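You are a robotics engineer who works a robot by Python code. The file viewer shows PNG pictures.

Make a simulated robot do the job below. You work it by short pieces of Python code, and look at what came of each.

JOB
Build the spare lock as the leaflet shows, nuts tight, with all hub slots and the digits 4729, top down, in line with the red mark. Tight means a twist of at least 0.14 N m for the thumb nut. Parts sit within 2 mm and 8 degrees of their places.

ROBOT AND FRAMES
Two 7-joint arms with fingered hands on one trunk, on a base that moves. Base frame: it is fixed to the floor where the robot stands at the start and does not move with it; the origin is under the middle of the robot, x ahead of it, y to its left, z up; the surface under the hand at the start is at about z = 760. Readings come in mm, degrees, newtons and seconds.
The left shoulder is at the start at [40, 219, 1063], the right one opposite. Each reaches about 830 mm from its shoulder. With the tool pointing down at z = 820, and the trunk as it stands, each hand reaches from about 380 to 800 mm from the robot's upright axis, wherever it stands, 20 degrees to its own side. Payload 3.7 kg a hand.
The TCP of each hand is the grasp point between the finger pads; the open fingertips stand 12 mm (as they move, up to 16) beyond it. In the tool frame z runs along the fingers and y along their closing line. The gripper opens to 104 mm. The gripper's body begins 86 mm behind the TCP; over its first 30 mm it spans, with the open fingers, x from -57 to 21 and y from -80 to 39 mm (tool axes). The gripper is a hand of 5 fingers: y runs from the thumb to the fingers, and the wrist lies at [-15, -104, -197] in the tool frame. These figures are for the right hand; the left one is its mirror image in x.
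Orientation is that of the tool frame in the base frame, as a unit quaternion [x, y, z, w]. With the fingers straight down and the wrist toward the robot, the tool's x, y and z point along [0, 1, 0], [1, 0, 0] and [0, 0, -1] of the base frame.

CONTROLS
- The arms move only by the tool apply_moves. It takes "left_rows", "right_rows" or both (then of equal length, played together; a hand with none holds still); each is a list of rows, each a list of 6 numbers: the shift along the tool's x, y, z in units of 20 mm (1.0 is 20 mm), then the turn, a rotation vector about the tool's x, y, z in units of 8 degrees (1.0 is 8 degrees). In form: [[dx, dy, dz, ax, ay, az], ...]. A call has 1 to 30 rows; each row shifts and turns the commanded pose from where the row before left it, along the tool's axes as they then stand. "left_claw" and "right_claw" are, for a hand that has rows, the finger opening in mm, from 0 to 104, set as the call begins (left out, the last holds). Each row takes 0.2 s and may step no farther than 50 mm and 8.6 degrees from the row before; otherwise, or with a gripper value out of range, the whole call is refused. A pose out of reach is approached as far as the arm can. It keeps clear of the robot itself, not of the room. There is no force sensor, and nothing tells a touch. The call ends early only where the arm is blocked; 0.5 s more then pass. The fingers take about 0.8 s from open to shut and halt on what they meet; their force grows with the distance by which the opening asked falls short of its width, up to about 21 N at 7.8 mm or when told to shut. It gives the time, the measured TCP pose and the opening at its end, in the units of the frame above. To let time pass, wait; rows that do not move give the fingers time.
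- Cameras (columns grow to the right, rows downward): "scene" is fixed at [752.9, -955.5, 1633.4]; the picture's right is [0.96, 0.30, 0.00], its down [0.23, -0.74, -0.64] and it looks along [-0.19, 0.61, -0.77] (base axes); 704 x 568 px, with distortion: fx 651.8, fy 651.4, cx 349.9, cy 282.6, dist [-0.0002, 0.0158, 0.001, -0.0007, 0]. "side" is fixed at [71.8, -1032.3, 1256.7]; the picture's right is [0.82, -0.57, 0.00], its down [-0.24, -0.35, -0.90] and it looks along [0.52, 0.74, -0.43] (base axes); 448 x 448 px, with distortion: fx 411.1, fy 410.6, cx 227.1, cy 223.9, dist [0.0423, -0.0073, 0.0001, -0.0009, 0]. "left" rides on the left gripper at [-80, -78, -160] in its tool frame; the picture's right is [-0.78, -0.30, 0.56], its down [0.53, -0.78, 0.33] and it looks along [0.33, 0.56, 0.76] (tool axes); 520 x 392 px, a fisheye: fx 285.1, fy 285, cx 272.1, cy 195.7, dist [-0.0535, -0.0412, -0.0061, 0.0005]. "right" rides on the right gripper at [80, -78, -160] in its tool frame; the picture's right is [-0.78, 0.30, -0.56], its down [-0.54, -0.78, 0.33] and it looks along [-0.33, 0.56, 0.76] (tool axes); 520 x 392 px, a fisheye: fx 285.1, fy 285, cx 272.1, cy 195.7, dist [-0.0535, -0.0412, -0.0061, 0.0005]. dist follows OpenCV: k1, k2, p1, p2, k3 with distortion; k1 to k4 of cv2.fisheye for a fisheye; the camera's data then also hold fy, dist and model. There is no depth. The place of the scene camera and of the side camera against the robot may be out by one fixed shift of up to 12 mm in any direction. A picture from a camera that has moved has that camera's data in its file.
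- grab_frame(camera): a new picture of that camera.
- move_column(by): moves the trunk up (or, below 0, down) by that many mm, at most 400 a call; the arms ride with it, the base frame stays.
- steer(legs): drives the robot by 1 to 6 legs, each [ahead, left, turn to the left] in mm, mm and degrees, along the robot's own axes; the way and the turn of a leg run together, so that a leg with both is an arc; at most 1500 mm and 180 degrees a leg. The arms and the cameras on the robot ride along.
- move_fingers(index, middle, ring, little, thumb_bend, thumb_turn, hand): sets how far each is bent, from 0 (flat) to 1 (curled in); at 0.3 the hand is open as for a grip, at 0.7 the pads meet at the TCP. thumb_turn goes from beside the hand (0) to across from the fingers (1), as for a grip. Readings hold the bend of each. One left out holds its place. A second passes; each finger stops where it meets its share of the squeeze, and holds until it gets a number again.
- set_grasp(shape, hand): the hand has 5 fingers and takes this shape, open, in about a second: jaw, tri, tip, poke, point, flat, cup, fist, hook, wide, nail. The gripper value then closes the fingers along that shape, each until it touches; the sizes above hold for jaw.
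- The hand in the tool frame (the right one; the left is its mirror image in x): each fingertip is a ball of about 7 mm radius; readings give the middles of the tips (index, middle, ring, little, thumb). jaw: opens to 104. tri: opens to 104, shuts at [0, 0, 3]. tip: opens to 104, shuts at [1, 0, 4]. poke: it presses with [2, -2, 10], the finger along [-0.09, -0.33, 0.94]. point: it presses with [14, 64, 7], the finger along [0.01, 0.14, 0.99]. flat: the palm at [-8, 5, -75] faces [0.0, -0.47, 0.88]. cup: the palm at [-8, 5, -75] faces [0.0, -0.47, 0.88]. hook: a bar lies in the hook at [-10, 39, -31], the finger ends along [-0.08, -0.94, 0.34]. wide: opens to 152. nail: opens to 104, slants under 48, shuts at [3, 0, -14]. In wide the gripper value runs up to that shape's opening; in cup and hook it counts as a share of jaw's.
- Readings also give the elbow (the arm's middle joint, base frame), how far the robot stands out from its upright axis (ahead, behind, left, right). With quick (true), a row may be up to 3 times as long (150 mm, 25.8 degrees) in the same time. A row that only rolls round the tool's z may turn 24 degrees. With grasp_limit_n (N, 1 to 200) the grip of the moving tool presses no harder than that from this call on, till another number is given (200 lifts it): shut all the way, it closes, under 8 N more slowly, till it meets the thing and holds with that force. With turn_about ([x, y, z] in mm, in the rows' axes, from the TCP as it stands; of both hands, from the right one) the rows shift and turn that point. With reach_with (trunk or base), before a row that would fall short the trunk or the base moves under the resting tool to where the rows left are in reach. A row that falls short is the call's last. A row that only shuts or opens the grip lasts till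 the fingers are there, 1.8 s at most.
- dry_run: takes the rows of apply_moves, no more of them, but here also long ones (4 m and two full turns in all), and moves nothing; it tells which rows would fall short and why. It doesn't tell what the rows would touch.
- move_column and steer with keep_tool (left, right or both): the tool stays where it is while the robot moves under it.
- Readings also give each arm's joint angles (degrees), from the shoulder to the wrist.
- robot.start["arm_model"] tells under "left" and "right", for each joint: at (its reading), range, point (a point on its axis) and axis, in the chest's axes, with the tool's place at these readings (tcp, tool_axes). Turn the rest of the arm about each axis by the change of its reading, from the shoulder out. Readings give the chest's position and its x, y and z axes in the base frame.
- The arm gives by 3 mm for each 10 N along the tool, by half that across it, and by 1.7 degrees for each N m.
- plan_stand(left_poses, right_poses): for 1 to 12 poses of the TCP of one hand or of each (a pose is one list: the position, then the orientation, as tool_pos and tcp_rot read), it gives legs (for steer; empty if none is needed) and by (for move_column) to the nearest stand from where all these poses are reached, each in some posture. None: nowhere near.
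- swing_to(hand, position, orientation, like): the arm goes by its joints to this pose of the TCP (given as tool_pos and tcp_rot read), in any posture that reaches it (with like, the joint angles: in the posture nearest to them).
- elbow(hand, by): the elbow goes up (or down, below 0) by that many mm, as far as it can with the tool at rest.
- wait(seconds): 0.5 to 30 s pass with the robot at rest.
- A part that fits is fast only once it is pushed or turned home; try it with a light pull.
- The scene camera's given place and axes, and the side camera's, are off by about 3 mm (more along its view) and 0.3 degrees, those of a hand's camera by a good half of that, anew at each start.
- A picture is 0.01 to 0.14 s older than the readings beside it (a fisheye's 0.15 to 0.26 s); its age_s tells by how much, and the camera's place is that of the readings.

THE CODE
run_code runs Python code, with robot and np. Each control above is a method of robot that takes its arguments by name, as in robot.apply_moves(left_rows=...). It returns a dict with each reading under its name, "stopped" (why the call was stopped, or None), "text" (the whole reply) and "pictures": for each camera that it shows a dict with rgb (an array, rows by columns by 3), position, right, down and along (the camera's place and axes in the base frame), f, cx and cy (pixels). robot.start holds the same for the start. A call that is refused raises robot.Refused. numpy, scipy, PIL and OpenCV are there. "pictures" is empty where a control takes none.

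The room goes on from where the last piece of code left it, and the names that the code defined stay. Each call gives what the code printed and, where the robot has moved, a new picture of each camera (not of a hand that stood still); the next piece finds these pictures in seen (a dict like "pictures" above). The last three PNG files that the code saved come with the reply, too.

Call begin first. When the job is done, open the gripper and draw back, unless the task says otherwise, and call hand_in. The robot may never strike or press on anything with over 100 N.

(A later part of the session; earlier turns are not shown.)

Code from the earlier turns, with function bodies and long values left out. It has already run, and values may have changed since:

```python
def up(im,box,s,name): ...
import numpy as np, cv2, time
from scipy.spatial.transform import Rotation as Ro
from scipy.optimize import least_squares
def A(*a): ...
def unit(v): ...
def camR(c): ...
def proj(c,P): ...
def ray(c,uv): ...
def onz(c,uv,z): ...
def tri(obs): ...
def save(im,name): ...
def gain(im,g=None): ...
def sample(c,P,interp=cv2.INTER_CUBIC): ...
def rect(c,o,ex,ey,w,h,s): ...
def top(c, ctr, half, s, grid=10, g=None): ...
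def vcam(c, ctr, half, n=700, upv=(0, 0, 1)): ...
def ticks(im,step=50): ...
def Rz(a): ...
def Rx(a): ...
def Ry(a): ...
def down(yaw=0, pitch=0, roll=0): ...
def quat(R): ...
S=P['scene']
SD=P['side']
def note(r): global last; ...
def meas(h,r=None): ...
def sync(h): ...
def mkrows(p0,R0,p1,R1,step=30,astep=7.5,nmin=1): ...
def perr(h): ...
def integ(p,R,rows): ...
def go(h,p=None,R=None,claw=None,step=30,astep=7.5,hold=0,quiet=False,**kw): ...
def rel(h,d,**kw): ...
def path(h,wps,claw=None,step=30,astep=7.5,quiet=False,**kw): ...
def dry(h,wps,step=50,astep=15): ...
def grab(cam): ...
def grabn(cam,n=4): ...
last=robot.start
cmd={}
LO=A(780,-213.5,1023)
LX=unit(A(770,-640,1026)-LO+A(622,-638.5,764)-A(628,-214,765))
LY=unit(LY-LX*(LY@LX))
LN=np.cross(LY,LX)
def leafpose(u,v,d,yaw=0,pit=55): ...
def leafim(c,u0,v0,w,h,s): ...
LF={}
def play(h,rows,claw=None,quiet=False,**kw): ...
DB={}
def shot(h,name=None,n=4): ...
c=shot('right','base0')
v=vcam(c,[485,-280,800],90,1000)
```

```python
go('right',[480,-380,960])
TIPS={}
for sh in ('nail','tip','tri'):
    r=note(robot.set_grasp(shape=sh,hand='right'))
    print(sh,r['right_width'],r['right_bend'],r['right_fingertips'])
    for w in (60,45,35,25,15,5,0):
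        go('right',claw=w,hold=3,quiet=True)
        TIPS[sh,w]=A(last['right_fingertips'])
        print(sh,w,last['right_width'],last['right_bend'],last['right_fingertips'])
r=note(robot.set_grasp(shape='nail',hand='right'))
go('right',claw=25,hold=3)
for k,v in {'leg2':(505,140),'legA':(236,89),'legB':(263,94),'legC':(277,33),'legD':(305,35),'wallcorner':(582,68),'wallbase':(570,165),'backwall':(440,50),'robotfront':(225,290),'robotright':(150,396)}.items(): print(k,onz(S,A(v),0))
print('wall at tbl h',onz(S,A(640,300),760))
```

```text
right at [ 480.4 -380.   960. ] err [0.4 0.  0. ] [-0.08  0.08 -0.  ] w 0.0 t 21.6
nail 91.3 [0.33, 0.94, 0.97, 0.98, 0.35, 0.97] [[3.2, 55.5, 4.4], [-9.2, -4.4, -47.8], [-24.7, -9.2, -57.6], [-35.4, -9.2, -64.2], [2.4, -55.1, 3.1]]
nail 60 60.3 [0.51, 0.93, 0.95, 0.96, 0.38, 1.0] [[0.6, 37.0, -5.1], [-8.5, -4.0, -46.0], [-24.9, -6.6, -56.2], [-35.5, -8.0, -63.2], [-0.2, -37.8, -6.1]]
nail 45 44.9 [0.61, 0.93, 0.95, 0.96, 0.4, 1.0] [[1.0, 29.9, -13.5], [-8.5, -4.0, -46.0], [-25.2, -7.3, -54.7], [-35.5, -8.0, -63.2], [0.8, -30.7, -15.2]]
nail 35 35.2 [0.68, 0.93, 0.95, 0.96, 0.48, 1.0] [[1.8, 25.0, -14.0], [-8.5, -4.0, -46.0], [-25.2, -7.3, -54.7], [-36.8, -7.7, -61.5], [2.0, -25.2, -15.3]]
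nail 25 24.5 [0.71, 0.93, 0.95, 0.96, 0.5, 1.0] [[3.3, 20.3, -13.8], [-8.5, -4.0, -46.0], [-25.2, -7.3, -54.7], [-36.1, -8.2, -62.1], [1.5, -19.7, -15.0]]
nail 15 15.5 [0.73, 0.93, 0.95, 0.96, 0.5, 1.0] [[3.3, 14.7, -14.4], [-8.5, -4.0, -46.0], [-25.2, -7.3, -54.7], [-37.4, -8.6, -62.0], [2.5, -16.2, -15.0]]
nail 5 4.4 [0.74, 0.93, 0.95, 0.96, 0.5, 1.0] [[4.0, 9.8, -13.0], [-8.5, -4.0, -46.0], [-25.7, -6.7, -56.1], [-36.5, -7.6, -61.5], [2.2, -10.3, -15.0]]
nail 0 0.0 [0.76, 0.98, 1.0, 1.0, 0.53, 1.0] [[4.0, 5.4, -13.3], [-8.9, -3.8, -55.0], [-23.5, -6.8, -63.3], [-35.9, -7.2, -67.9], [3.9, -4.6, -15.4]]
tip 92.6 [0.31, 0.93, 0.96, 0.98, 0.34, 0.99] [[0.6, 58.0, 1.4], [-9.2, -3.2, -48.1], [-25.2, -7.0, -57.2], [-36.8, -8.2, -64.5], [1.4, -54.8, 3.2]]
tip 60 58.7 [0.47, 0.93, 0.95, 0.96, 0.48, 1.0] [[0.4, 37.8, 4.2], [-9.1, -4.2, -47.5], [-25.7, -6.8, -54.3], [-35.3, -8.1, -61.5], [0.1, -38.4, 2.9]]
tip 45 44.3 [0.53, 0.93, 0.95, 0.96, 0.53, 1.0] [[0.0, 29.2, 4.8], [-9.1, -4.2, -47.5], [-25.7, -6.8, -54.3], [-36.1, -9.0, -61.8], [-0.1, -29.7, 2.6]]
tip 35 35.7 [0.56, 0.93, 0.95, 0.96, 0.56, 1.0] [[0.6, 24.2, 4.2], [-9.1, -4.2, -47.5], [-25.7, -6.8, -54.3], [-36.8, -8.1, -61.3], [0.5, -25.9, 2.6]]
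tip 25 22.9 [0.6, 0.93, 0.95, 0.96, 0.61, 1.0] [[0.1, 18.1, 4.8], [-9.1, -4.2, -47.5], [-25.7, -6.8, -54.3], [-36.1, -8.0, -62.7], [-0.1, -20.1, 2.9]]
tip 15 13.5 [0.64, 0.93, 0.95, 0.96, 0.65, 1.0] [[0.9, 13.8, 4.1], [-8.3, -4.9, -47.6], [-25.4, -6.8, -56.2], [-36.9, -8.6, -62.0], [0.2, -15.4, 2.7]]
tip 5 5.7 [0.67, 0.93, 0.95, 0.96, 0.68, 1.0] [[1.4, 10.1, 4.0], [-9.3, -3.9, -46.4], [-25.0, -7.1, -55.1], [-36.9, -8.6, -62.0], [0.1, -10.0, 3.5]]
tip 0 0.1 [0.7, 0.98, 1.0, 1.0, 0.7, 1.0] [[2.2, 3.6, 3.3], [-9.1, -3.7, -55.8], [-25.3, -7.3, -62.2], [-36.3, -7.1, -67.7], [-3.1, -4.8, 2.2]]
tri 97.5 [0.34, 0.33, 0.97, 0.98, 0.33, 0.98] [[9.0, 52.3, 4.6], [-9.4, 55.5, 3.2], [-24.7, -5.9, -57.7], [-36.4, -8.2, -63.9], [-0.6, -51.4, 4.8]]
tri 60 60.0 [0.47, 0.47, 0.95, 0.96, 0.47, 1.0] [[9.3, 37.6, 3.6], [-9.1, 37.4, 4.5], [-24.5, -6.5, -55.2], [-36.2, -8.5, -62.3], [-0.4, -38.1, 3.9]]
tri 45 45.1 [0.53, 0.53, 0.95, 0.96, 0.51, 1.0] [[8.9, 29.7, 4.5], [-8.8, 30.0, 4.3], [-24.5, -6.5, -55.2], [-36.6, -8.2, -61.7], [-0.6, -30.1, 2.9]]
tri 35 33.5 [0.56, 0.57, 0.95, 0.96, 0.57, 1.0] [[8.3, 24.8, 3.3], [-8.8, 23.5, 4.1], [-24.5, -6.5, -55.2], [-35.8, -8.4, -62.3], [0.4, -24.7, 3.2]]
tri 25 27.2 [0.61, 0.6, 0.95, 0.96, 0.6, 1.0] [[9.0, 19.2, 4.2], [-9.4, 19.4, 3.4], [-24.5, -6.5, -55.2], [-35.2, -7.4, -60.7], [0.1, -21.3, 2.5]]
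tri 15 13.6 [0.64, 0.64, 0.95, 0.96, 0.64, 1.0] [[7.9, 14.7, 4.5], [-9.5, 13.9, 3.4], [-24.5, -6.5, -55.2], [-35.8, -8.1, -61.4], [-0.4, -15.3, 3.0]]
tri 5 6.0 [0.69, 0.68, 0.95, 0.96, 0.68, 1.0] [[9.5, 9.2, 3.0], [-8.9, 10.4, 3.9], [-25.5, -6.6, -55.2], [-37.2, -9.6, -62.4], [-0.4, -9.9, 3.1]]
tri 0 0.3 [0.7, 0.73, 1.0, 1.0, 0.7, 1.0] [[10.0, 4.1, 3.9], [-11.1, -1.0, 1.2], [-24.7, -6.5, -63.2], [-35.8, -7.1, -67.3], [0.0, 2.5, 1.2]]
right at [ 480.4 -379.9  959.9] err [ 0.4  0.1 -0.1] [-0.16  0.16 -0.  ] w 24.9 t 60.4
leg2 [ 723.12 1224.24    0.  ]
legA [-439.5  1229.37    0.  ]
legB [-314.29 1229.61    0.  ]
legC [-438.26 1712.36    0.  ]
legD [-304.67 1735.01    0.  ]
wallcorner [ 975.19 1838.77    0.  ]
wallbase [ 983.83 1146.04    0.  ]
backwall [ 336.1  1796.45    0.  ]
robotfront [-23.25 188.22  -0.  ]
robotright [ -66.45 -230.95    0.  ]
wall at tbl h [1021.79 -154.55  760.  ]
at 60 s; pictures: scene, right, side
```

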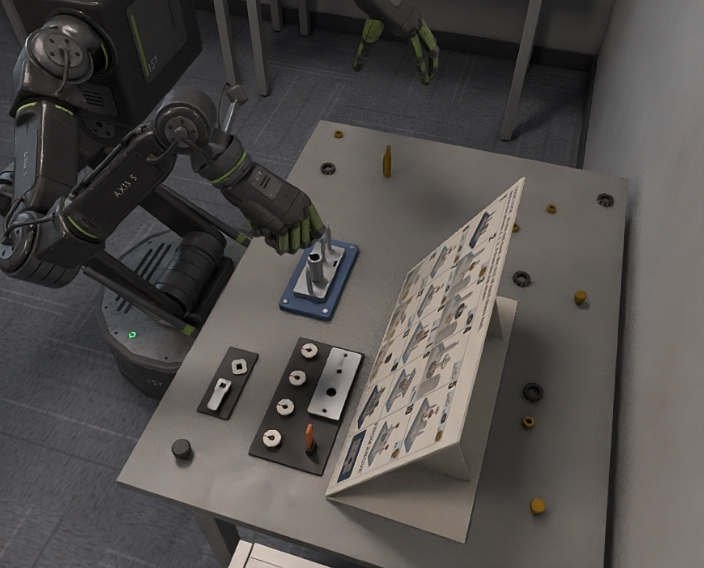

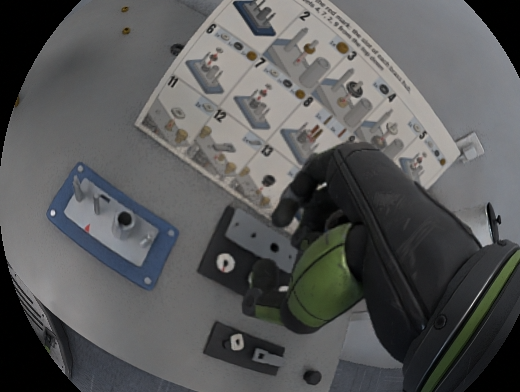

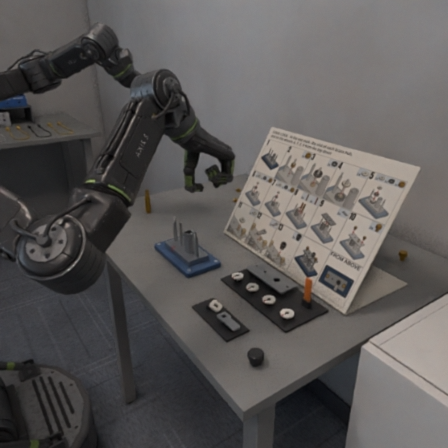

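```python
r=note(robot.set_grasp(shape='fist',hand='right'))
poses=[([520,-400,860],(0,0,0)),([480,-340,880],(30,0,0)),([560,-370,880],(-30,0,0)),([500,-380,880],(-60,0,0)),([520,-380,900],(0,25,0)),([500,-500,860],(0,0,0)),([500,-620,860],(0,0,0)),([520,-520,860],(-40,0,0)),([480,-480,860],(35,0,0))]
for i,(p,a) in enumerate(poses):
    t=dry('right',[(p,down(*a))])
    if not t.startswith('every'): print(i,t[:200]); continue
    go('right',p,down(*a),hold=2)
    shot('right','cr%d'%i,3)
ims=[gain(DB['cr%d'%i]['rgb']) for i in range(9) if 'cr%d'%i in DB]
while len(ims)<9: ims.append(ims[0]*0)
save(np.vstack([np.hstack(ims[i*3:i*3+3]) for i in range(3)]),'a.png')
```

```text
right at [ 519.3 -400.1  860.7] err [-0.7 -0.1  0.7] [-0.16  0.16  0.  ] w 0.1 t 63.4
right at [ 481.3 -340.1  881.3] err [ 1.3 -0.1  1.3] [0.02 0.26 0.16] w 0.1 t 64.8
right at [ 559.  -367.   880.3] err [-1.   3.   0.3] [-0.11  0.2   0.26] w 0.1 t 66.9
right at [ 500.3 -377.9  880.7] err [0.3 2.1 0.7] [ 0.08  0.14 -0.2 ] w 0.1 t 68.3
right at [ 522.2 -378.5  899.2] err [ 2.2  1.5 -0.8] [ 0.02  0.17 -0.08] w 0.1 t 70.6
right at [ 499.5 -496.9  859.8] err [-0.5  3.1 -0.2] [0.32 0.16 0.16] w 0.1 t 72.2
right at [ 500.1 -619.1  861.3] err [0.1 0.9 1.3] [0.32 0.16 0.16] w 0.1 t 73.5
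right at [ 519.8 -520.   861.2] err [-0.2 -0.   1.2] [-0.05  0.1  -0.05] w 0.1 t 75.2
right at [ 479.5 -479.1  860.4] err [-0.5  0.9  0.4] [-0.15  0.21 -0.03] w 0.1 t 77.9
at 78 s; pictures: scene, right, side, a.png
```

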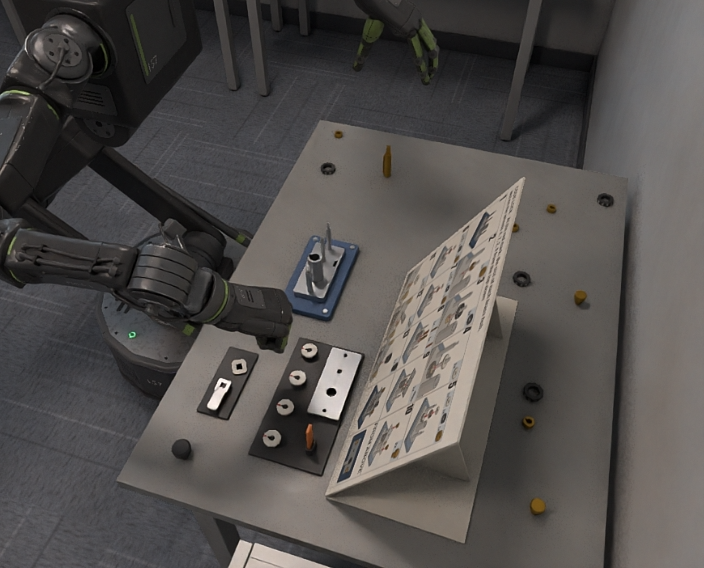

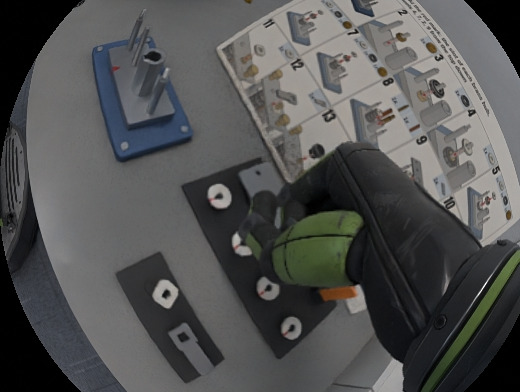

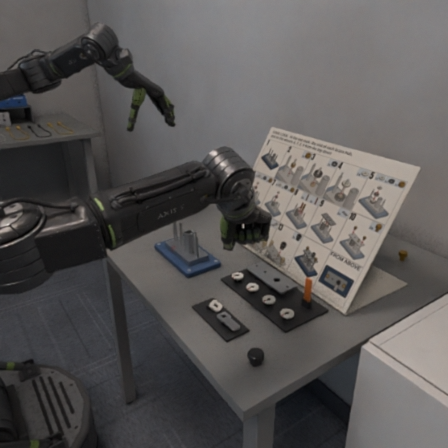

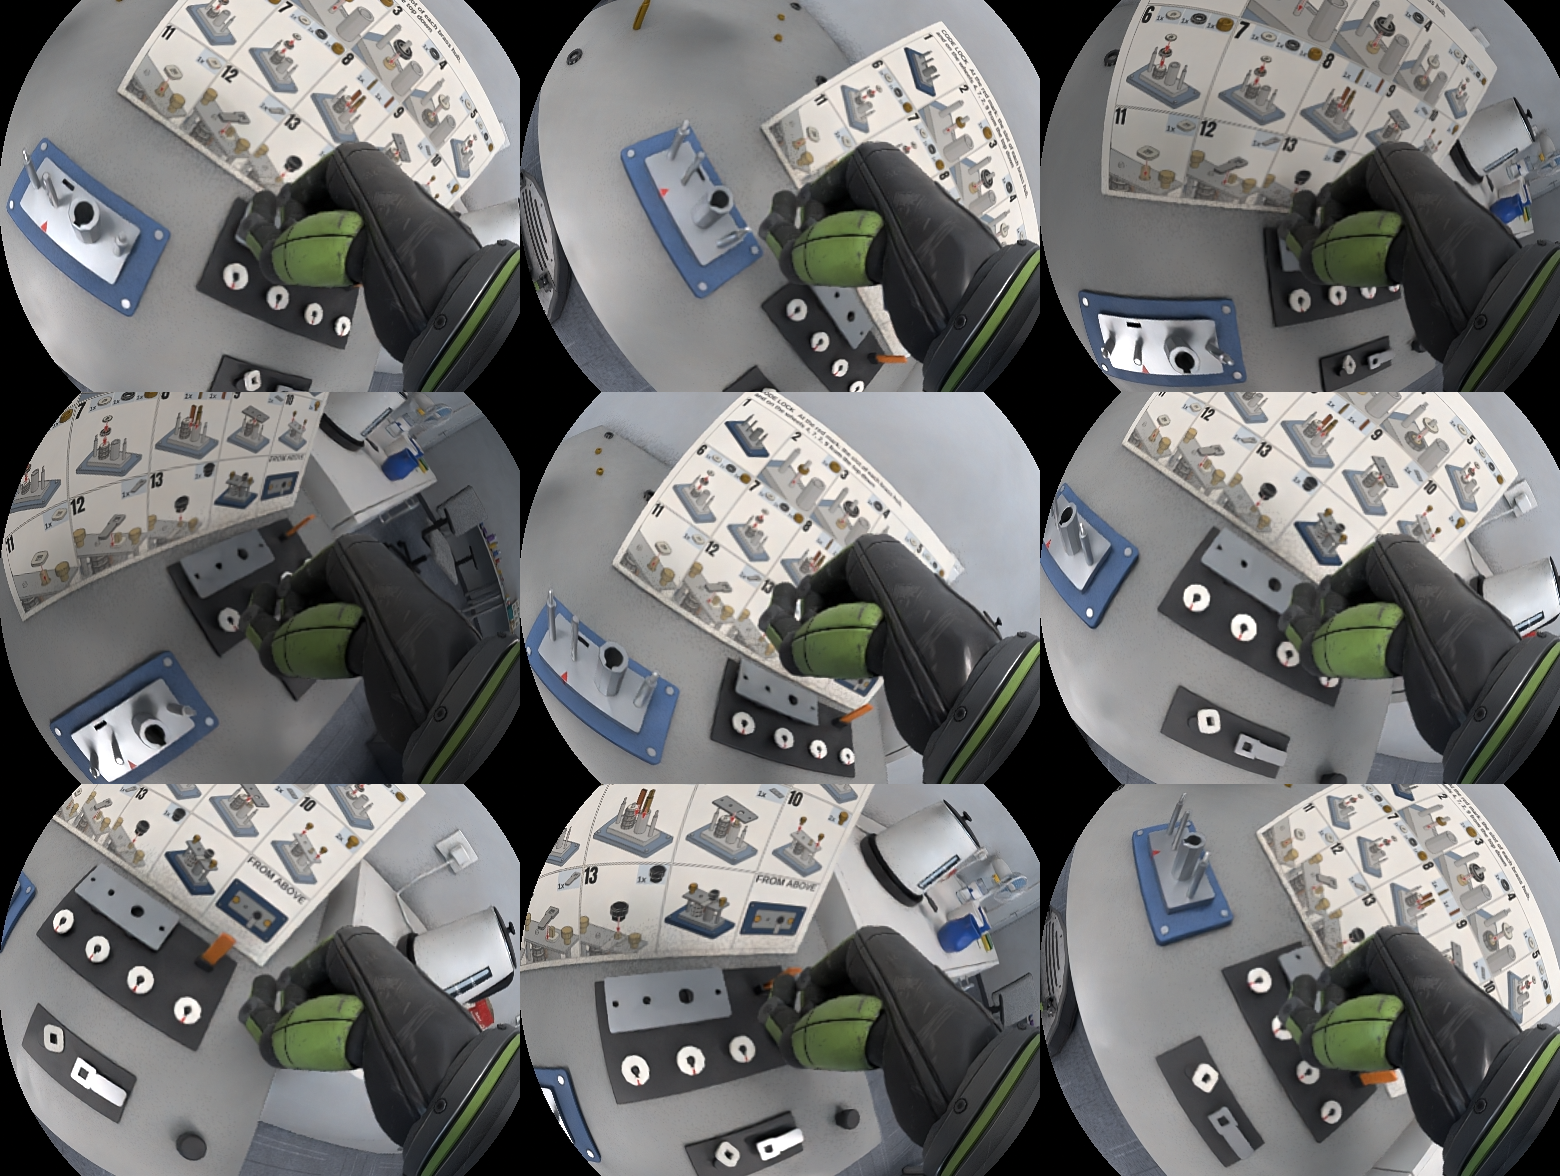

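```python
go('right',[500,-380,880],down(0))
for i in range(8):
    r=note(robot.wait(seconds=0.5)); g=robot.grab_frame(camera='right'); c=g['pictures']['right']
    print(r['clock'],*perr('right'),r['chest position'],c['position'],c['along'].tolist(),c['age_s'],r['robot x, y, heading'])
print(g['text'])
go('right',[500,-380,885])
for i in range(4):
    r=note(robot.wait(seconds=0.5)); print(r['clock'],*perr('right'),r['chest position'])
```

```text
right at [ 500.5 -379.   880.1] err [0.5 1.  0.1] [-0.24 -0.08  0.32] w 0.1 t 79.4
79.9 [ 0.3  0.7 -0.1] [-0.24 -0.08  0.32] [1.0, -0.7, 1064.4] [ 422.  -297.3 1039.5] [0.5591, -0.3324, -0.7596] 0.194 [-2.0, 0.6, 0.1]
80.4 [ 0.3  0.7 -0.1] [-0.08 -0.08  0.32] [1.0, -0.8, 1064.4] [ 421.9 -297.4 1039.5] [0.5592, -0.332, -0.7597] 0.202 [-2.0, 0.6, 0.1]
80.9 [ 0.3  0.7 -0.1] [-0.08 -0.08  0.32] [1.0, -0.8, 1064.4] [ 421.9 -297.4 1039.5] [0.5592, -0.332, -0.7597] 0.21 [-2.0, 0.6, 0.1]
81.4 [ 0.3  0.6 -0.1] [-0.08 -0.08  0.32] [1.0, -0.8, 1064.4] [ 421.9 -297.4 1039.5] [0.5592, -0.332, -0.7596] 0.184 [-2.0, 0.6, 0.1]
81.9 [ 0.3  0.6 -0.1] [-0.08 -0.08  0.32] [1.0, -0.8, 1064.4] [ 421.9 -297.4 1039.5] [0.5592, -0.332, -0.7596] 0.192 [-2.0, 0.6, 0.1]
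82.4 [ 0.3  0.7 -0.1] [-0.08 -0.08  0.32] [1.0, -0.8, 1064.4] [ 421.9 -297.4 1039.5] [0.5592, -0.332, -0.7596] 0.2 [-2.0, 0.6, 0.1]
82.9 [ 0.3  0.7 -0.1] [-0.08 -0.08  0.32] [1.0, -0.8, 1064.4] [ 421.9 -297.4 1039.5] [0.5592, -0.332, -0.7596] 0.208 [-2.0, 0.6, 0.1]
83.4 [ 0.3  0.7 -0.1] [-0.08 -0.08  0.32] [1.0, -0.8, 1064.4] [ 421.9 -297.4 1039.5] [0.5592, -0.332, -0.7596] 0.183 [-2.0, 0.6, 0.1]
taken
right at [ 500.4 -378.7  884. ] err [ 0.4  1.3 -1. ] [-0.08 -0.08 -0.16] w 0.1 t 84.0
84.5 [ 0.4  1.2 -0.8] [-0.08 -0.08 -0.16] [1.0, -0.8, 1064.4]
85.0 [ 0.4  1.2 -0.9] [-0.08 -0.08 -0.16] [1.0, -0.8, 1064.4]
85.5 [ 0.4  1.2 -0.9] [-0.08 -0.08 -0.16] [1.0, -0.8, 1064.4]
86.0 [ 0.4  1.2 -0.9] [-0.08 -0.08 -0.16] [1.0, -0.8, 1064.4]
at 86 s; pictures: scene, right, side
```

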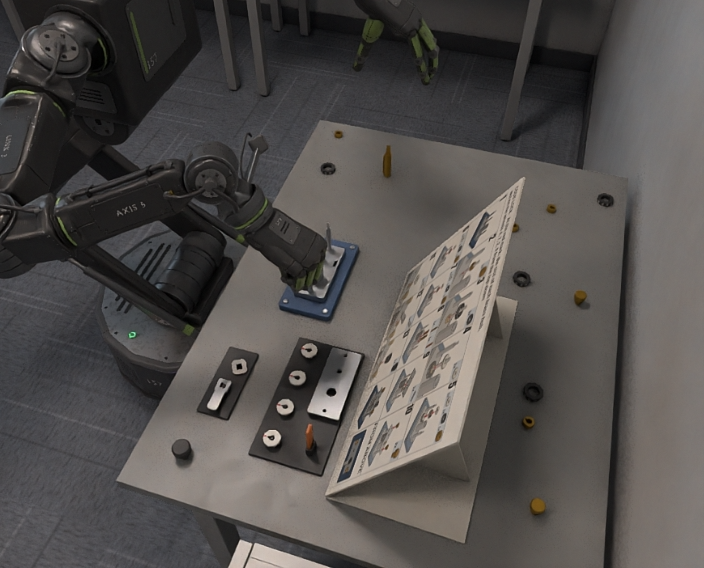

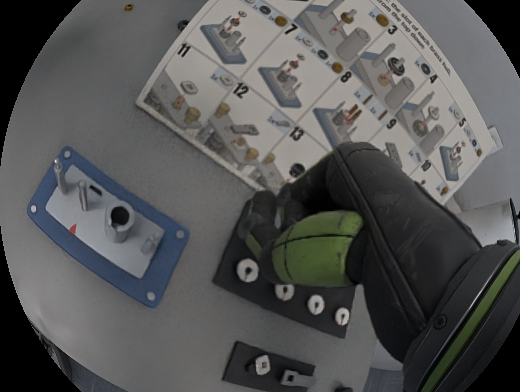

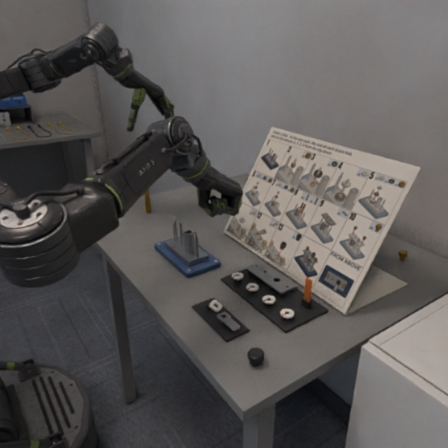

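```python
shot('right','cr9',3)
save(top(DB['cr5'],[520,-480,780],130,4.5,grid=20),'a.png')
save(top(DB['cr6'],[490,-550,780],120,5,grid=20),'b.png')
save(top(DB['cr1'],[485,-275,772],90,6,grid=20),'c.png')
```

```text
at 86 s; pictures: a.png, b.png, c.png
```

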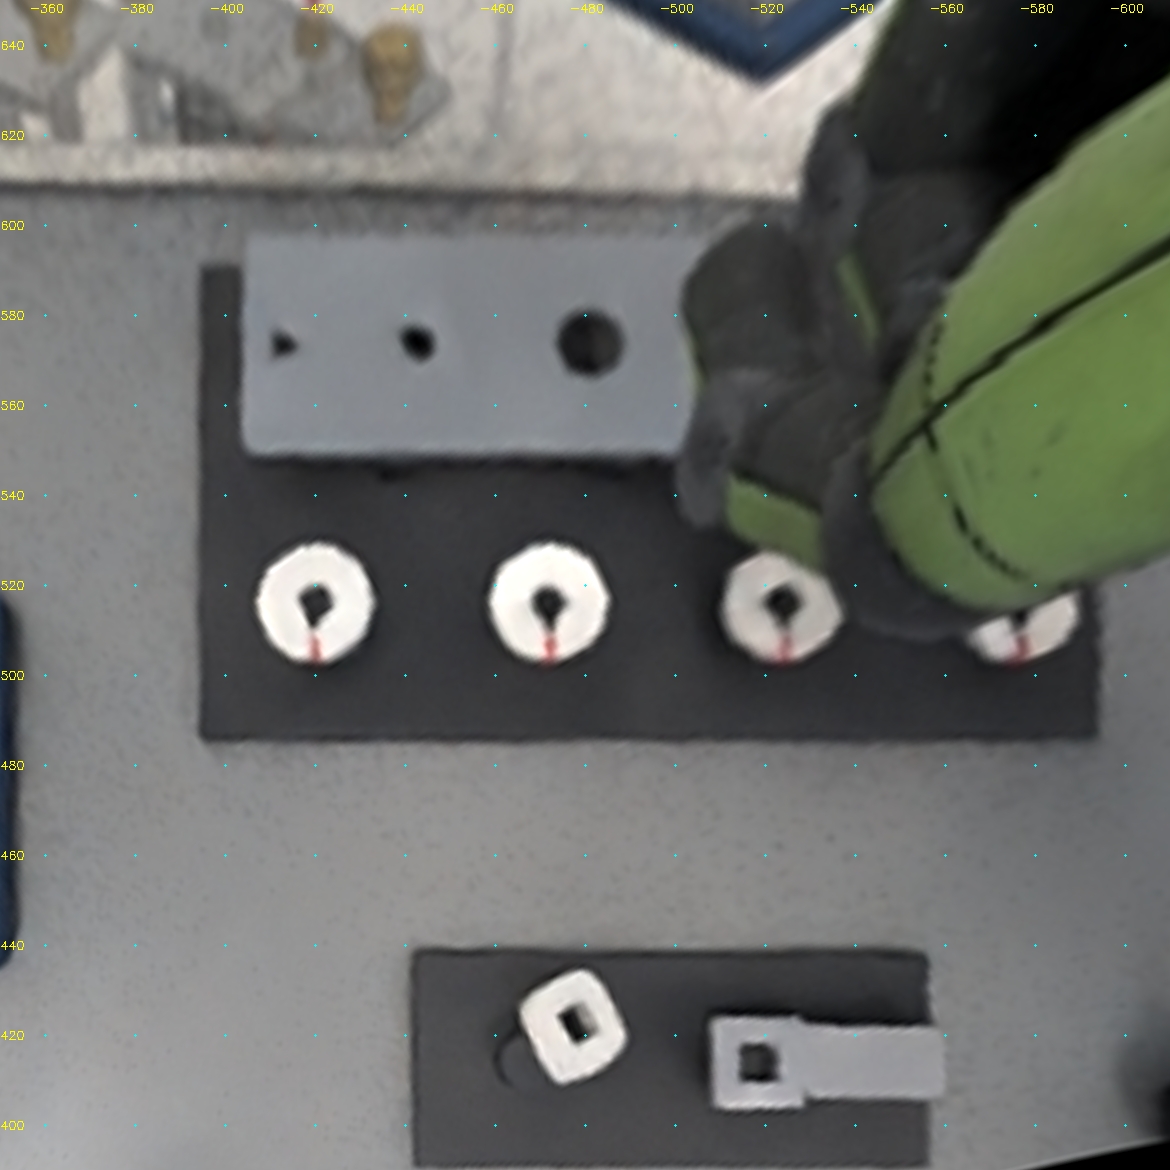

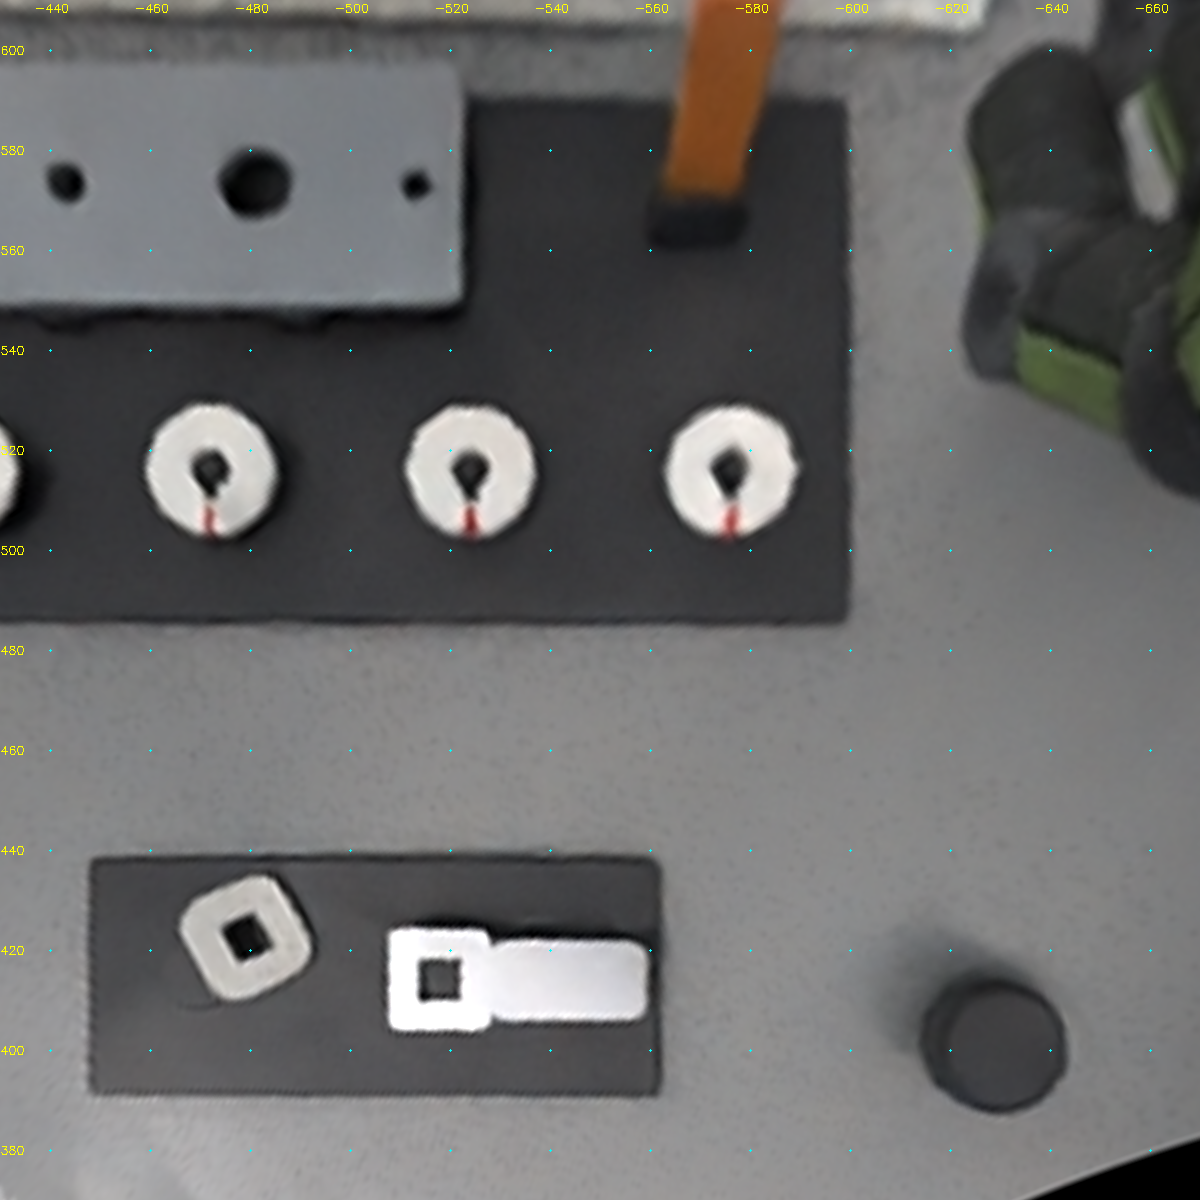

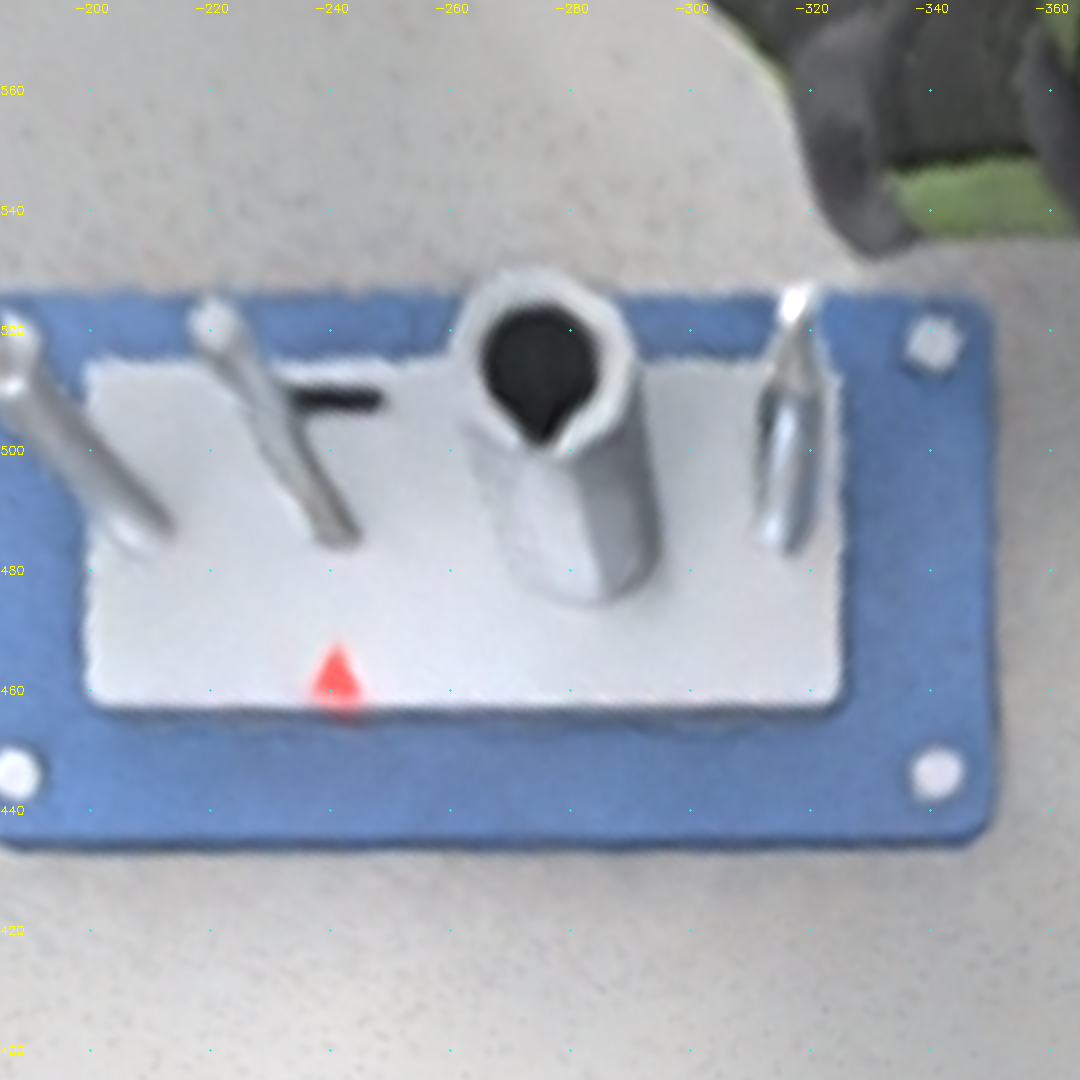

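```python
from scipy import ndimage as ndi
def gray(im): return im.astype(np.float32).mean(-1)
def fitcirc(c,ctr,r,sign=1,span=2.0,chan=None,free_r=True,iters=3,angs=None,n=48):
    # sign=1: bright inside. circle on a level plane
    ctr=A(ctr).copy(); a=np.linspace(0,2*np.pi,n,endpoint=False) if angs is None else np.radians(angs)
    dirs=np.stack([np.cos(a),np.sin(a),0*a],-1)
    for it in range(iters):
        t=np.arange(-span,span+1e-6,0.1)
        im=sample(c,ctr+dirs[:,None,:]*(r+t)[None,:,None]).astype(np.float32)
        g=gray(im) if chan is None else im@A(chan)
        g=ndi.gaussian_filter1d(g,3,axis=1,order=1,mode='nearest')*-sign
        k=g.argmax(1); w=g.max(1).clip(0); w=np.minimum(w,np.percentile(w,60))*((k>0)&(k<len(t)-1)); w/=w.max()+1e-9
        pts=ctr[:2]+dirs[:,:2]*(r+t[k])[:,None]
        f=lambda x:w*(np.linalg.norm(pts-x[:2],axis=1)-(x[2] if free_r else r))
        s=least_squares(f,[ctr[0],ctr[1],r],loss='soft_l1',f_scale=0.2)
        ctr[:2]=s.x[:2]
        if free_r: r=s.x[2]
        span=max(span*0.7,1.2)
    return ctr,r,np.sqrt(np.mean(s.fun**2)/np.mean(w**2)),g.max(1).mean()
# hand mask (fist) for right picture
HM=np.zeros((392,520),np.uint8); cv2.fillPoly(HM,[np.array([(232,235),(245,185),(285,172),(335,135),(385,140),(470,215),(520,230),(520,392),(390,392),(345,295),(265,295)])],1)
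def okpx(c,P,m=6):
    uv=proj(c,P).reshape(-1,2)
    if (uv[:,0]<m).any() or (uv[:,0]>520-m).any() or (uv[:,1]<m).any() or (uv[:,1]>392-m).any(): return False
    if (np.hypot(uv[:,0]-272,uv[:,1]-196)>262).any(): return False
    hm=HM if c.get('hand','right')=='right' else np.roll(HM[:,::-1],24,1)*(np.arange(520)>=0)
    if c.get('hand')=='left': hm=hm.copy(); hm[230:,:24]=1
    return not hm[uv[:,1].astype(int),uv[:,0].astype(int)].any()
LM={'rv1':([446,-188,772],4,1),'rv2':([446,-341,772],4,1),'rv3':([518,-341,772],4,1),'rv4':([518,-188,772],4,1)}
for i in range(4): LM['sp%d'%i]=([516,-420-52*i,780],13,1)
LM['ch2']=([574,-443,780],3.6,-1); LM['ch3']=([574,-481,780],7.2,-1)
views=['base0']+['cr%d'%i for i in range(10)]
OBS=[]
for vn in views:
    c=DB[vn]; out=[]
    for k,(p,r,sg) in LM.items():
        if not okpx(c,A(p)+A([[r,r,0],[r,-r,0],[-r,r,0],[-r,-r,0]])): continue
        q,rr,e,st=fitcirc(c,p,r,sg,span=3)
        out.append('%s %.1f %.1f r%.1f e%.2f'%(k,q[0],q[1],rr,e))
        if e<0.35 and abs(rr-r)<0.8: OBS.append((vn,k,proj(c,q)))
    print(vn,' | '.join(out))
```

```text
base0 rv1 446.5 -186.5 r3.7 e0.09 | rv2 446.5 -340.3 r4.1 e0.22 | rv3 518.2 -340.1 r4.2 e0.28 | rv4 518.7 -186.4 r4.0 e0.15 | sp2 518.5 -525.0 r12.9 e0.49
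cr0 rv2 444.9 -339.6 r3.9 e0.14 | rv3 516.6 -339.8 r4.1 e0.19 | rv4 517.3 -186.1 r4.1 e0.14 | sp0 516.7 -421.0 r13.0 e0.29 | sp2 516.6 -525.4 r13.0 e0.27 | sp3 516.6 -577.4 r12.9 e0.52
cr1 rv1 446.0 -187.3 r4.0 e0.16 | rv2 446.2 -341.2 r3.8 e0.21 | rv3 517.9 -340.7 r4.1 e0.29 | rv4 519.0 -188.3 r2.6 e0.55 | sp1 516.6 -473.5 r12.7 e0.42 | sp2 516.7 -525.1 r12.8 e0.47 | ch3 574.3 -482.7 r6.8 e0.36
cr2 rv2 445.3 -339.0 r4.1 e0.20 | rv3 516.6 -339.2 r3.8 e0.34 | rv4 516.7 -186.1 r3.7 e0.20
cr3 rv2 447.9 -338.8 r4.2 e0.22 | rv3 520.1 -338.9 r4.1 e0.22 | rv4 519.5 -184.6 r3.9 e0.22 | ch2 578.9 -442.7 r3.6 e0.26 | ch3 579.4 -480.4 r6.9 e0.45
cr4 rv2 445.5 -339.2 r4.0 e0.10 | rv3 516.8 -339.0 r4.0 e0.27 | rv4 518.2 -186.7 r2.8 e0.45 | sp0 515.2 -419.1 r13.0 e0.35 | sp1 515.5 -470.6 r13.0 e0.44 | sp2 515.2 -522.3 r13.1 e0.53 | sp3 515.4 -574.2 r13.2 e0.51 | ch2 572.7 -442.7 r2.9 e0.28 | ch3 572.8 -480.4 r6.9 e0.39
cr5 rv2 446.5 -340.0 r7.0 e0.78 | rv3 517.4 -339.8 r6.9 e0.52 | sp0 516.1 -420.0 r12.8 e0.27 | sp1 516.1 -471.8 r12.8 e0.21 | ch2 573.8 -443.0 r3.5 e0.40 | ch3 573.6 -481.2 r7.3 e0.29
cr6 rv3 517.7 -340.0 r6.4 e0.54 | sp0 516.2 -420.4 r12.7 e0.24 | sp1 516.1 -472.2 r12.8 e0.25 | sp2 516.0 -524.1 r12.8 e0.30 | sp3 515.8 -576.0 r12.8 e0.31 | ch2 573.5 -443.1 r3.7 e0.27 | ch3 573.4 -481.0 r7.1 e0.28
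cr7 rv3 519.4 -339.8 r6.3 e0.48 | sp0 518.0 -419.5 r12.5 e0.17 | sp1 517.8 -471.1 r12.6 e0.26 | sp2 517.9 -522.6 r12.7 e0.29 | ch2 574.9 -442.5 r3.6 e0.18 | ch3 574.6 -480.2 r7.1 e0.26
cr8 rv1 445.6 -185.8 r6.5 e0.75 | rv2 445.4 -340.8 r7.2 e0.54 | rv3 515.9 -340.0 r6.5 e0.60 | rv4 515.6 -183.8 r3.7 e0.31 | sp0 513.2 -421.0 r13.0 e0.26 | sp3 512.8 -577.0 r13.0 e0.37
cr9 rv1 446.5 -185.3 r3.9 e0.15 | rv2 446.3 -338.8 r4.0 e0.16 | rv3 517.9 -338.5 r4.1 e0.24 | rv4 518.2 -185.6 r3.9 e0.16 | sp3 517.0 -574.6 r12.9 e0.46
at 86 s; pictures: none, as the robot has not moved
```

```python
def blob(c,ctr,r,chan=(1,0,-0.5)):
    ctr=A(ctr).copy()
    for it in range(4):
        t=np.arange(-r-3,r+3.01,0.2); X,Y=np.meshgrid(t,t); rr=np.hypot(X,Y)
        g=sample(c,ctr+np.stack([X,Y,0*X],-1)).astype(np.float32)@A(chan)
        bg=np.median(g[(rr>r+1.2)&(rr<r+3)]); fg=np.percentile(g[rr<r],70)
        w=np.clip(((g-bg)/(fg-bg+1e-6)-0.35)/0.3,0,1)*(rr<r+2.2)
        ctr[:2]+=A((w*X).sum(),(w*Y).sum())/w.sum()
    return ctr,np.sqrt(w.sum()*0.04/np.pi),fg-bg
def patch(c,P0,ex,ey,half,s=3):
    t=np.arange(-half*s,half*s+1)/s; U,V=np.meshgrid(t,t)
    return gray(sample(c,P0+U[...,None]*ex+V[...,None]*ey))
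def hp(g): return ndi.gaussian_filter(g,1.5)/ndi.gaussian_filter(g,15).clip(5)
def match(c,P0,ex,ey,ref,half=12,srch=6,s=3):
    g=hp(patch(c,P0,ex,ey,half+srch,s)); m=cv2.matchTemplate(g.astype(np.float32),ref.astype(np.float32),cv2.TM_CCOEFF_NORMED)
    j,i=np.unravel_index(m.argmax(),m.shape)
    if not(0<i<m.shape[1]-1 and 0<j<m.shape[0]-1): return None,0
    dx=0.5*(m[j,i-1]-m[j,i+1])/(m[j,i-1]-2*m[j,i]+m[j,i+1]); dy=0.5*(m[j-1,i]-m[j+1,i])/(m[j-1,i]-2*m[j,i]+m[j+1,i])
    return P0+ex*((i+dx)/s-srch)+ey*((j+dy)/s-srch),m.max()
def corners(P0,ex,ey,h): return P0+A([[a,b] for a in(-h,0,h) for b in(-h,0,h)])@A([ex,ey])
# pick textured leaflet landmarks
refs=['cr0','cr2','cr5','cr6','cr7','cr4','cr1']
LEAF={}
for u in np.arange(20,420,21):
  for v in np.arange(20,295,21):
    P0=LO+LX*u+LY*v; best=None
    for vn in refs:
        c=DB[vn]
        if not okpx(c,corners(P0,LX,LY,18)): continue
        J=A([proj(c,P0+LX)-proj(c,P0),proj(c,P0+LY)-proj(c,P0)]); sc=np.linalg.svd(J)[1][1]
        if best is None or sc>best[0]: best=(sc,vn)
    if best is None: continue
    g=hp(patch(DB[best[1]],P0,LX,LY,18))[18:-18,18:-18]; gy,gx=np.gradient(g[10:-10,10:-10])
    ev=np.linalg.eigvalsh(A([[(gx*gx).mean(),(gx*gy).mean()],[(gx*gy).mean(),(gy*gy).mean()]]))[0]
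    if ev>2.0e-4: LEAF['L%d_%d'%(u,v)]=(P0,g)
print(len(LEAF))
XL={k:v[0].copy() for k,v in LEAF.items()}
for k,v in LM.items(): XL[k]=A(v[0])
def observe(c,tray=True,srch=6):
    o=[]
    for k,(P0,g) in LEAF.items():
        if (c['position']-P0)@LN<40 or not okpx(c,corners(P0,LX,LY,15)): continue
        if unit(c['position']-P0)@LN<0.35: continue
        q,s=match(c,P0,LX,LY,g,srch=srch)
        if s>0.85: o.append((k,proj(c,q)))
    for k,(p,r,sg) in LM.items():
        p=XL[k]
        if not okpx(c,A(p)+A([[r,r,0],[r,-r,0],[-r,r,0],[-r,-r,0]])): continue
        if k[:2]=='rv':
            q,rr,st=blob(c,p,4)
            if 3.4<rr<4.6 and st>8: o.append((k,proj(c,q)))
        elif tray:
            q,rr,e,st=fitcirc(c,p,r,sg,span=3)
            if e<0.55 and abs(rr-r)<0.6: o.append((k,proj(c,q)))
    return o
OB={vn:observe(DB[vn]) for vn in views}
print({k:len(v) for k,v in OB.items()})
from scipy.sparse import lil_matrix
def rv(w): return Ro.from_rotvec(w,degrees=True).as_matrix()
def adj(c,he,d=np.zeros(6)):
    # he: mounting error (shift, turn) in camera axes; d: reading error (shift, turn about TCP) in base axes
    M=camR(c).T; pos=c['position']+M@he[:3]; M=M@rv(he[3:])
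    t=c['tool'][0]; D=rv(d[3:]); pos=t+D@(pos-t)+d[:3]; M=D@M
    o=dict(c); o.update(position=pos,right=M[:,0],down=M[:,1],along=M[:,2]); o['tool']=(t+d[:3],D@c['tool'][1]); return o
def BA(OB,HE,sp=0.5,sa=0.15):
    vs=list(OB); cnt={}
    for v in vs:
        for k,_ in OB[v]: cnt[k]=cnt.get(k,0)+1
    ks=[k for k in cnt if cnt[k]>=3]; ki={k:i for i,k in enumerate(ks)}
    idx={v:np.array([ki[k] for k,_ in OB[v] if k in ki]) for v in vs}; uv={v:A([u for k,u in OB[v] if k in ki]) for v in vs}
    nv=len(vs); x0=np.concatenate([HE['right'],HE['left'],np.zeros(6*nv),np.concatenate([XL[k] for k in ks])])
    def f(x):
        X=x[12+6*nv:].reshape(-1,3); r=[]
        for i,v in enumerate(vs):
            he=x[:6] if DB[v]['hand']=='right' else x[6:12]
            e=((proj(adj(DB[v],he,x[12+6*i:18+6*i]),X[idx[v]])-uv[v])/0.25).ravel()
            r.append(np.sign(e)*np.sqrt(4*np.log1p(e*e/4)))
        r.append((x[12:12+6*nv].reshape(-1,6)/A([sp]*3+[sa]*3)).ravel()); r.append(x[:12]/A([2,2,2,.3,.3,.3]*2))
        return np.concatenate(r)
    m=len(f(x0)); Sp=lil_matrix((m,len(x0)),dtype=int); row=0
    for i,v in enumerate(vs):
        for j in idx[v]:
            Sp[row:row+2,:12]=1; Sp[row:row+2,12+6*i:18+6*i]=1; Sp[row:row+2,12+6*nv+3*j:15+6*nv+3*j]=1; row+=2
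    for j in range(6*nv): Sp[row+j,12+j]=1
    for j in range(12): Sp[row+6*nv+j,j]=1
    from scipy.optimize._numdiff import approx_derivative,group_columns
    Sp=Sp.tocsr(); gr=group_columns(Sp); x=x0
    for it in range(15):
        r=f(x); J=approx_derivative(f,x,method='2-point',abs_step=1e-4,sparsity=(Sp,gr)).toarray()
        H=J.T@J+1e-6*np.eye(len(x)); dx=-np.linalg.solve(H,J.T@r); a=1
        while (f(x+a*dx)**2).sum()>(r**2).sum() and a>0.01: a/=2
        x=x+a*dx
    sd=np.sqrt(np.diag(np.linalg.inv(H)))
    print('px rms',np.sqrt(np.mean(f(x)[:row]**2))*0.25,'n',row//2)
    print('HE r',x[:6],sd[:6]); print('HE l',x[6:12],sd[6:12])
    D={v:x[12+6*i:18+6*i] for i,v in enumerate(vs)}
    for v in vs: print(v,D[v])
    return {'right':x[:6],'left':x[6:12]},D,{k:x[12+6*nv+3*i:15+6*nv+3*i] for k,i in ki.items()}
HE={'right':np.zeros(6),'left':np.zeros(6)}
t0=time.time(); HE,DD,X=BA(OB,HE); print(time.time()-t0)
for k in LM: print(k,X.get(k))
```

```text
127
{'base0': 68, 'cr0': 53, 'cr1': 49, 'cr2': 70, 'cr3': 63, 'cr4': 68, 'cr5': 66, 'cr6': 41, 'cr7': 53, 'cr8': 62, 'cr9': 71}
px rms 0.05997820088823739 n 634
HE r [ 2.55  0.05  3.37 -0.17  0.19  0.37] [0.74 0.57 0.88 0.1  0.09 0.1 ]
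HE l [0. 0. 0. 0. 0. 0.] [2.  2.  2.  0.3 0.3 0.3]
base0 [-0.72  0.07 -0.5   0.01  0.08 -0.04]
cr0 [ 0.46  0.83 -0.34  0.12  0.2   0.09]
cr1 [-0.56  0.62 -0.02 -0.19 -0.08 -0.19]
cr2 [ 0.17 -0.45  0.51  0.03  0.05 -0.04]
cr3 [-0.45 -0.27 -0.33 -0.16  0.09 -0.01]
cr4 [ 0.17 -0.26  0.06 -0.19 -0.2  -0.11]
cr5 [-0.01 -0.22 -0.53  0.25 -0.01  0.01]
cr6 [-0.63  0.06 -0.23  0.26  0.09  0.11]
cr7 [ 0.74  0.33  0.88 -0.07 -0.14  0.01]
cr8 [ 1.32 -0.49  0.17  0.03  0.   -0.09]
cr9 [-0.49 -0.22  0.33 -0.08  0.02  0.05]
1.497331142425537
rv1 [ 449.04 -191.97  777.86]
rv2 [ 447.81 -341.39  777.37]
rv3 [ 517.71 -341.88  777.2 ]
rv4 [ 518.91 -192.44  778.  ]
sp0 [ 519.02 -423.57  779.05]
sp1 [ 518.57 -475.4   779.13]
sp2 [ 518.19 -527.38  779.08]
sp3 [ 517.64 -579.43  778.87]
ch2 [ 575.68 -446.99  780.15]
ch3 [ 575.4  -484.86  779.99]
at 86 s; pictures: none, as the robot has not moved
```

```python
for k,v in X.items(): XL[k]=v
def shot(h,name=None,n=3,settle=0.8):
    note(robot.wait(seconds=settle))
    c=grabn(h,n); c['tool']=meas(h); c['hand']=h; c['tips']=A(last[h+'_fingertips'])
    if name: DB[name]=c
    return c
go('right',[420,-560,960],down(0))
r=note(robot.set_grasp(shape='fist',hand='left'))
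print(last['left_joint angles'])
poses=[([520,-100,900],(-45,0,0)),([520,-180,900],(-70,0,0)),([480,-200,900],(-30,0,0)),([500,-150,900],(-100,0,0)),([560,-150,920],(-45,25,0)),([520,-230,900],(0,0,0)),([520,-120,880],(-70,30,0))]
for i,(p,a) in enumerate(poses):
    t=dry('left',[(p,down(*a))])
    if not t.startswith('every'): print(i,t[:300]); continue
    go('left',p,down(*a)); print(last['left_joint angles'],last['left_elbow'])
    shot('left','cl%d'%i,3)
def sheet(names,cols=3):
    ims=[gain(DB[n]['rgb']) for n in names if n in DB]
    while len(ims)%cols: ims.append(ims[0]*0)
    return np.vstack([np.hstack(ims[i:i+cols]) for i in range(0,len(ims),cols)])
save(sheet(['cl%d'%i for i in range(7)]),'a.png')
```

```text
right at [ 419.4 -558.3  959.6] err [-0.6  1.7 -0.4] [ 0.   -0.   -0.16] w 0.1 t 88.1
[103.0, 12.3, -77.1, 85.6, -114.0, 95.1, -110.4]
left at [520.8 -98.2 900.5] err [0.8 1.8 0.5] [-0.19  0.17 -0.08] w 0.0 t 92.0
[88.0, 11.0, -80.1, 84.9, -110.9, 66.6, -149.2] [354.3, 263.3, 1054.5]
1 left hand would fall short: row 2 (row 2: joint 7 at its end (1 is at the shoulder); short by 25.0 mm and 8.0 degrees; another posture of the arm reaches the last pose; with reach_with the robot looks for a place from which the rows are in reach)
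left fingertips at the last pose, as now bent (base f
left at [ 480.5 -198.8  900.1] err [0.5 1.2 0.1] [0.34 0.33 0.  ] w 0.0 t 94.1
[93.9, -7.4, -86.5, 77.4, -117.6, 73.0, -121.4] [351.6, 154.7, 1080.3]
3 left hand would fall short: row 3, 4, 5 (row 3: joint 7 at its end (1 is at the shoulder); short by 4.0 mm and 5.0 degrees; another posture of the arm reaches the last pose; with reach_with the robot looks for a place from which the rows are in reach)
left fingertips at the last pose, as now bent (b
left at [ 561.1 -149.   920.5] err [1.1 1.  0.5] [ 0.3   0.21 -0.1 ] w 0.0 t 96.1
[87.7, 12.5, -86.9, 88.5, -134.0, 42.5, -131.1] [351.4, 267.7, 1045.9]
5 left hand would fall short: row 4 (row 4: joint 2 at its end (1 is at the shoulder); short by 4.0 mm and 2.0 degrees; no clear posture reaches the last pose from here; it does with the base 100.0 mm ahead and 0.0 to the left; it does with the tool turned by [0.0, -15.0, 0.0] degrees about the base a
left at [ 520.4 -120.1  879.7] err [ 0.4 -0.1 -0.3] [ 0.21  0.15 -0.  ] w 0.0 t 99.0
[112.4, 11.5, -133.7, 90.4, -95.8, -14.9, -151.4] [336.4, 268.8, 1162.4]
at 100 s; pictures: scene, right, left, side, a.png
```

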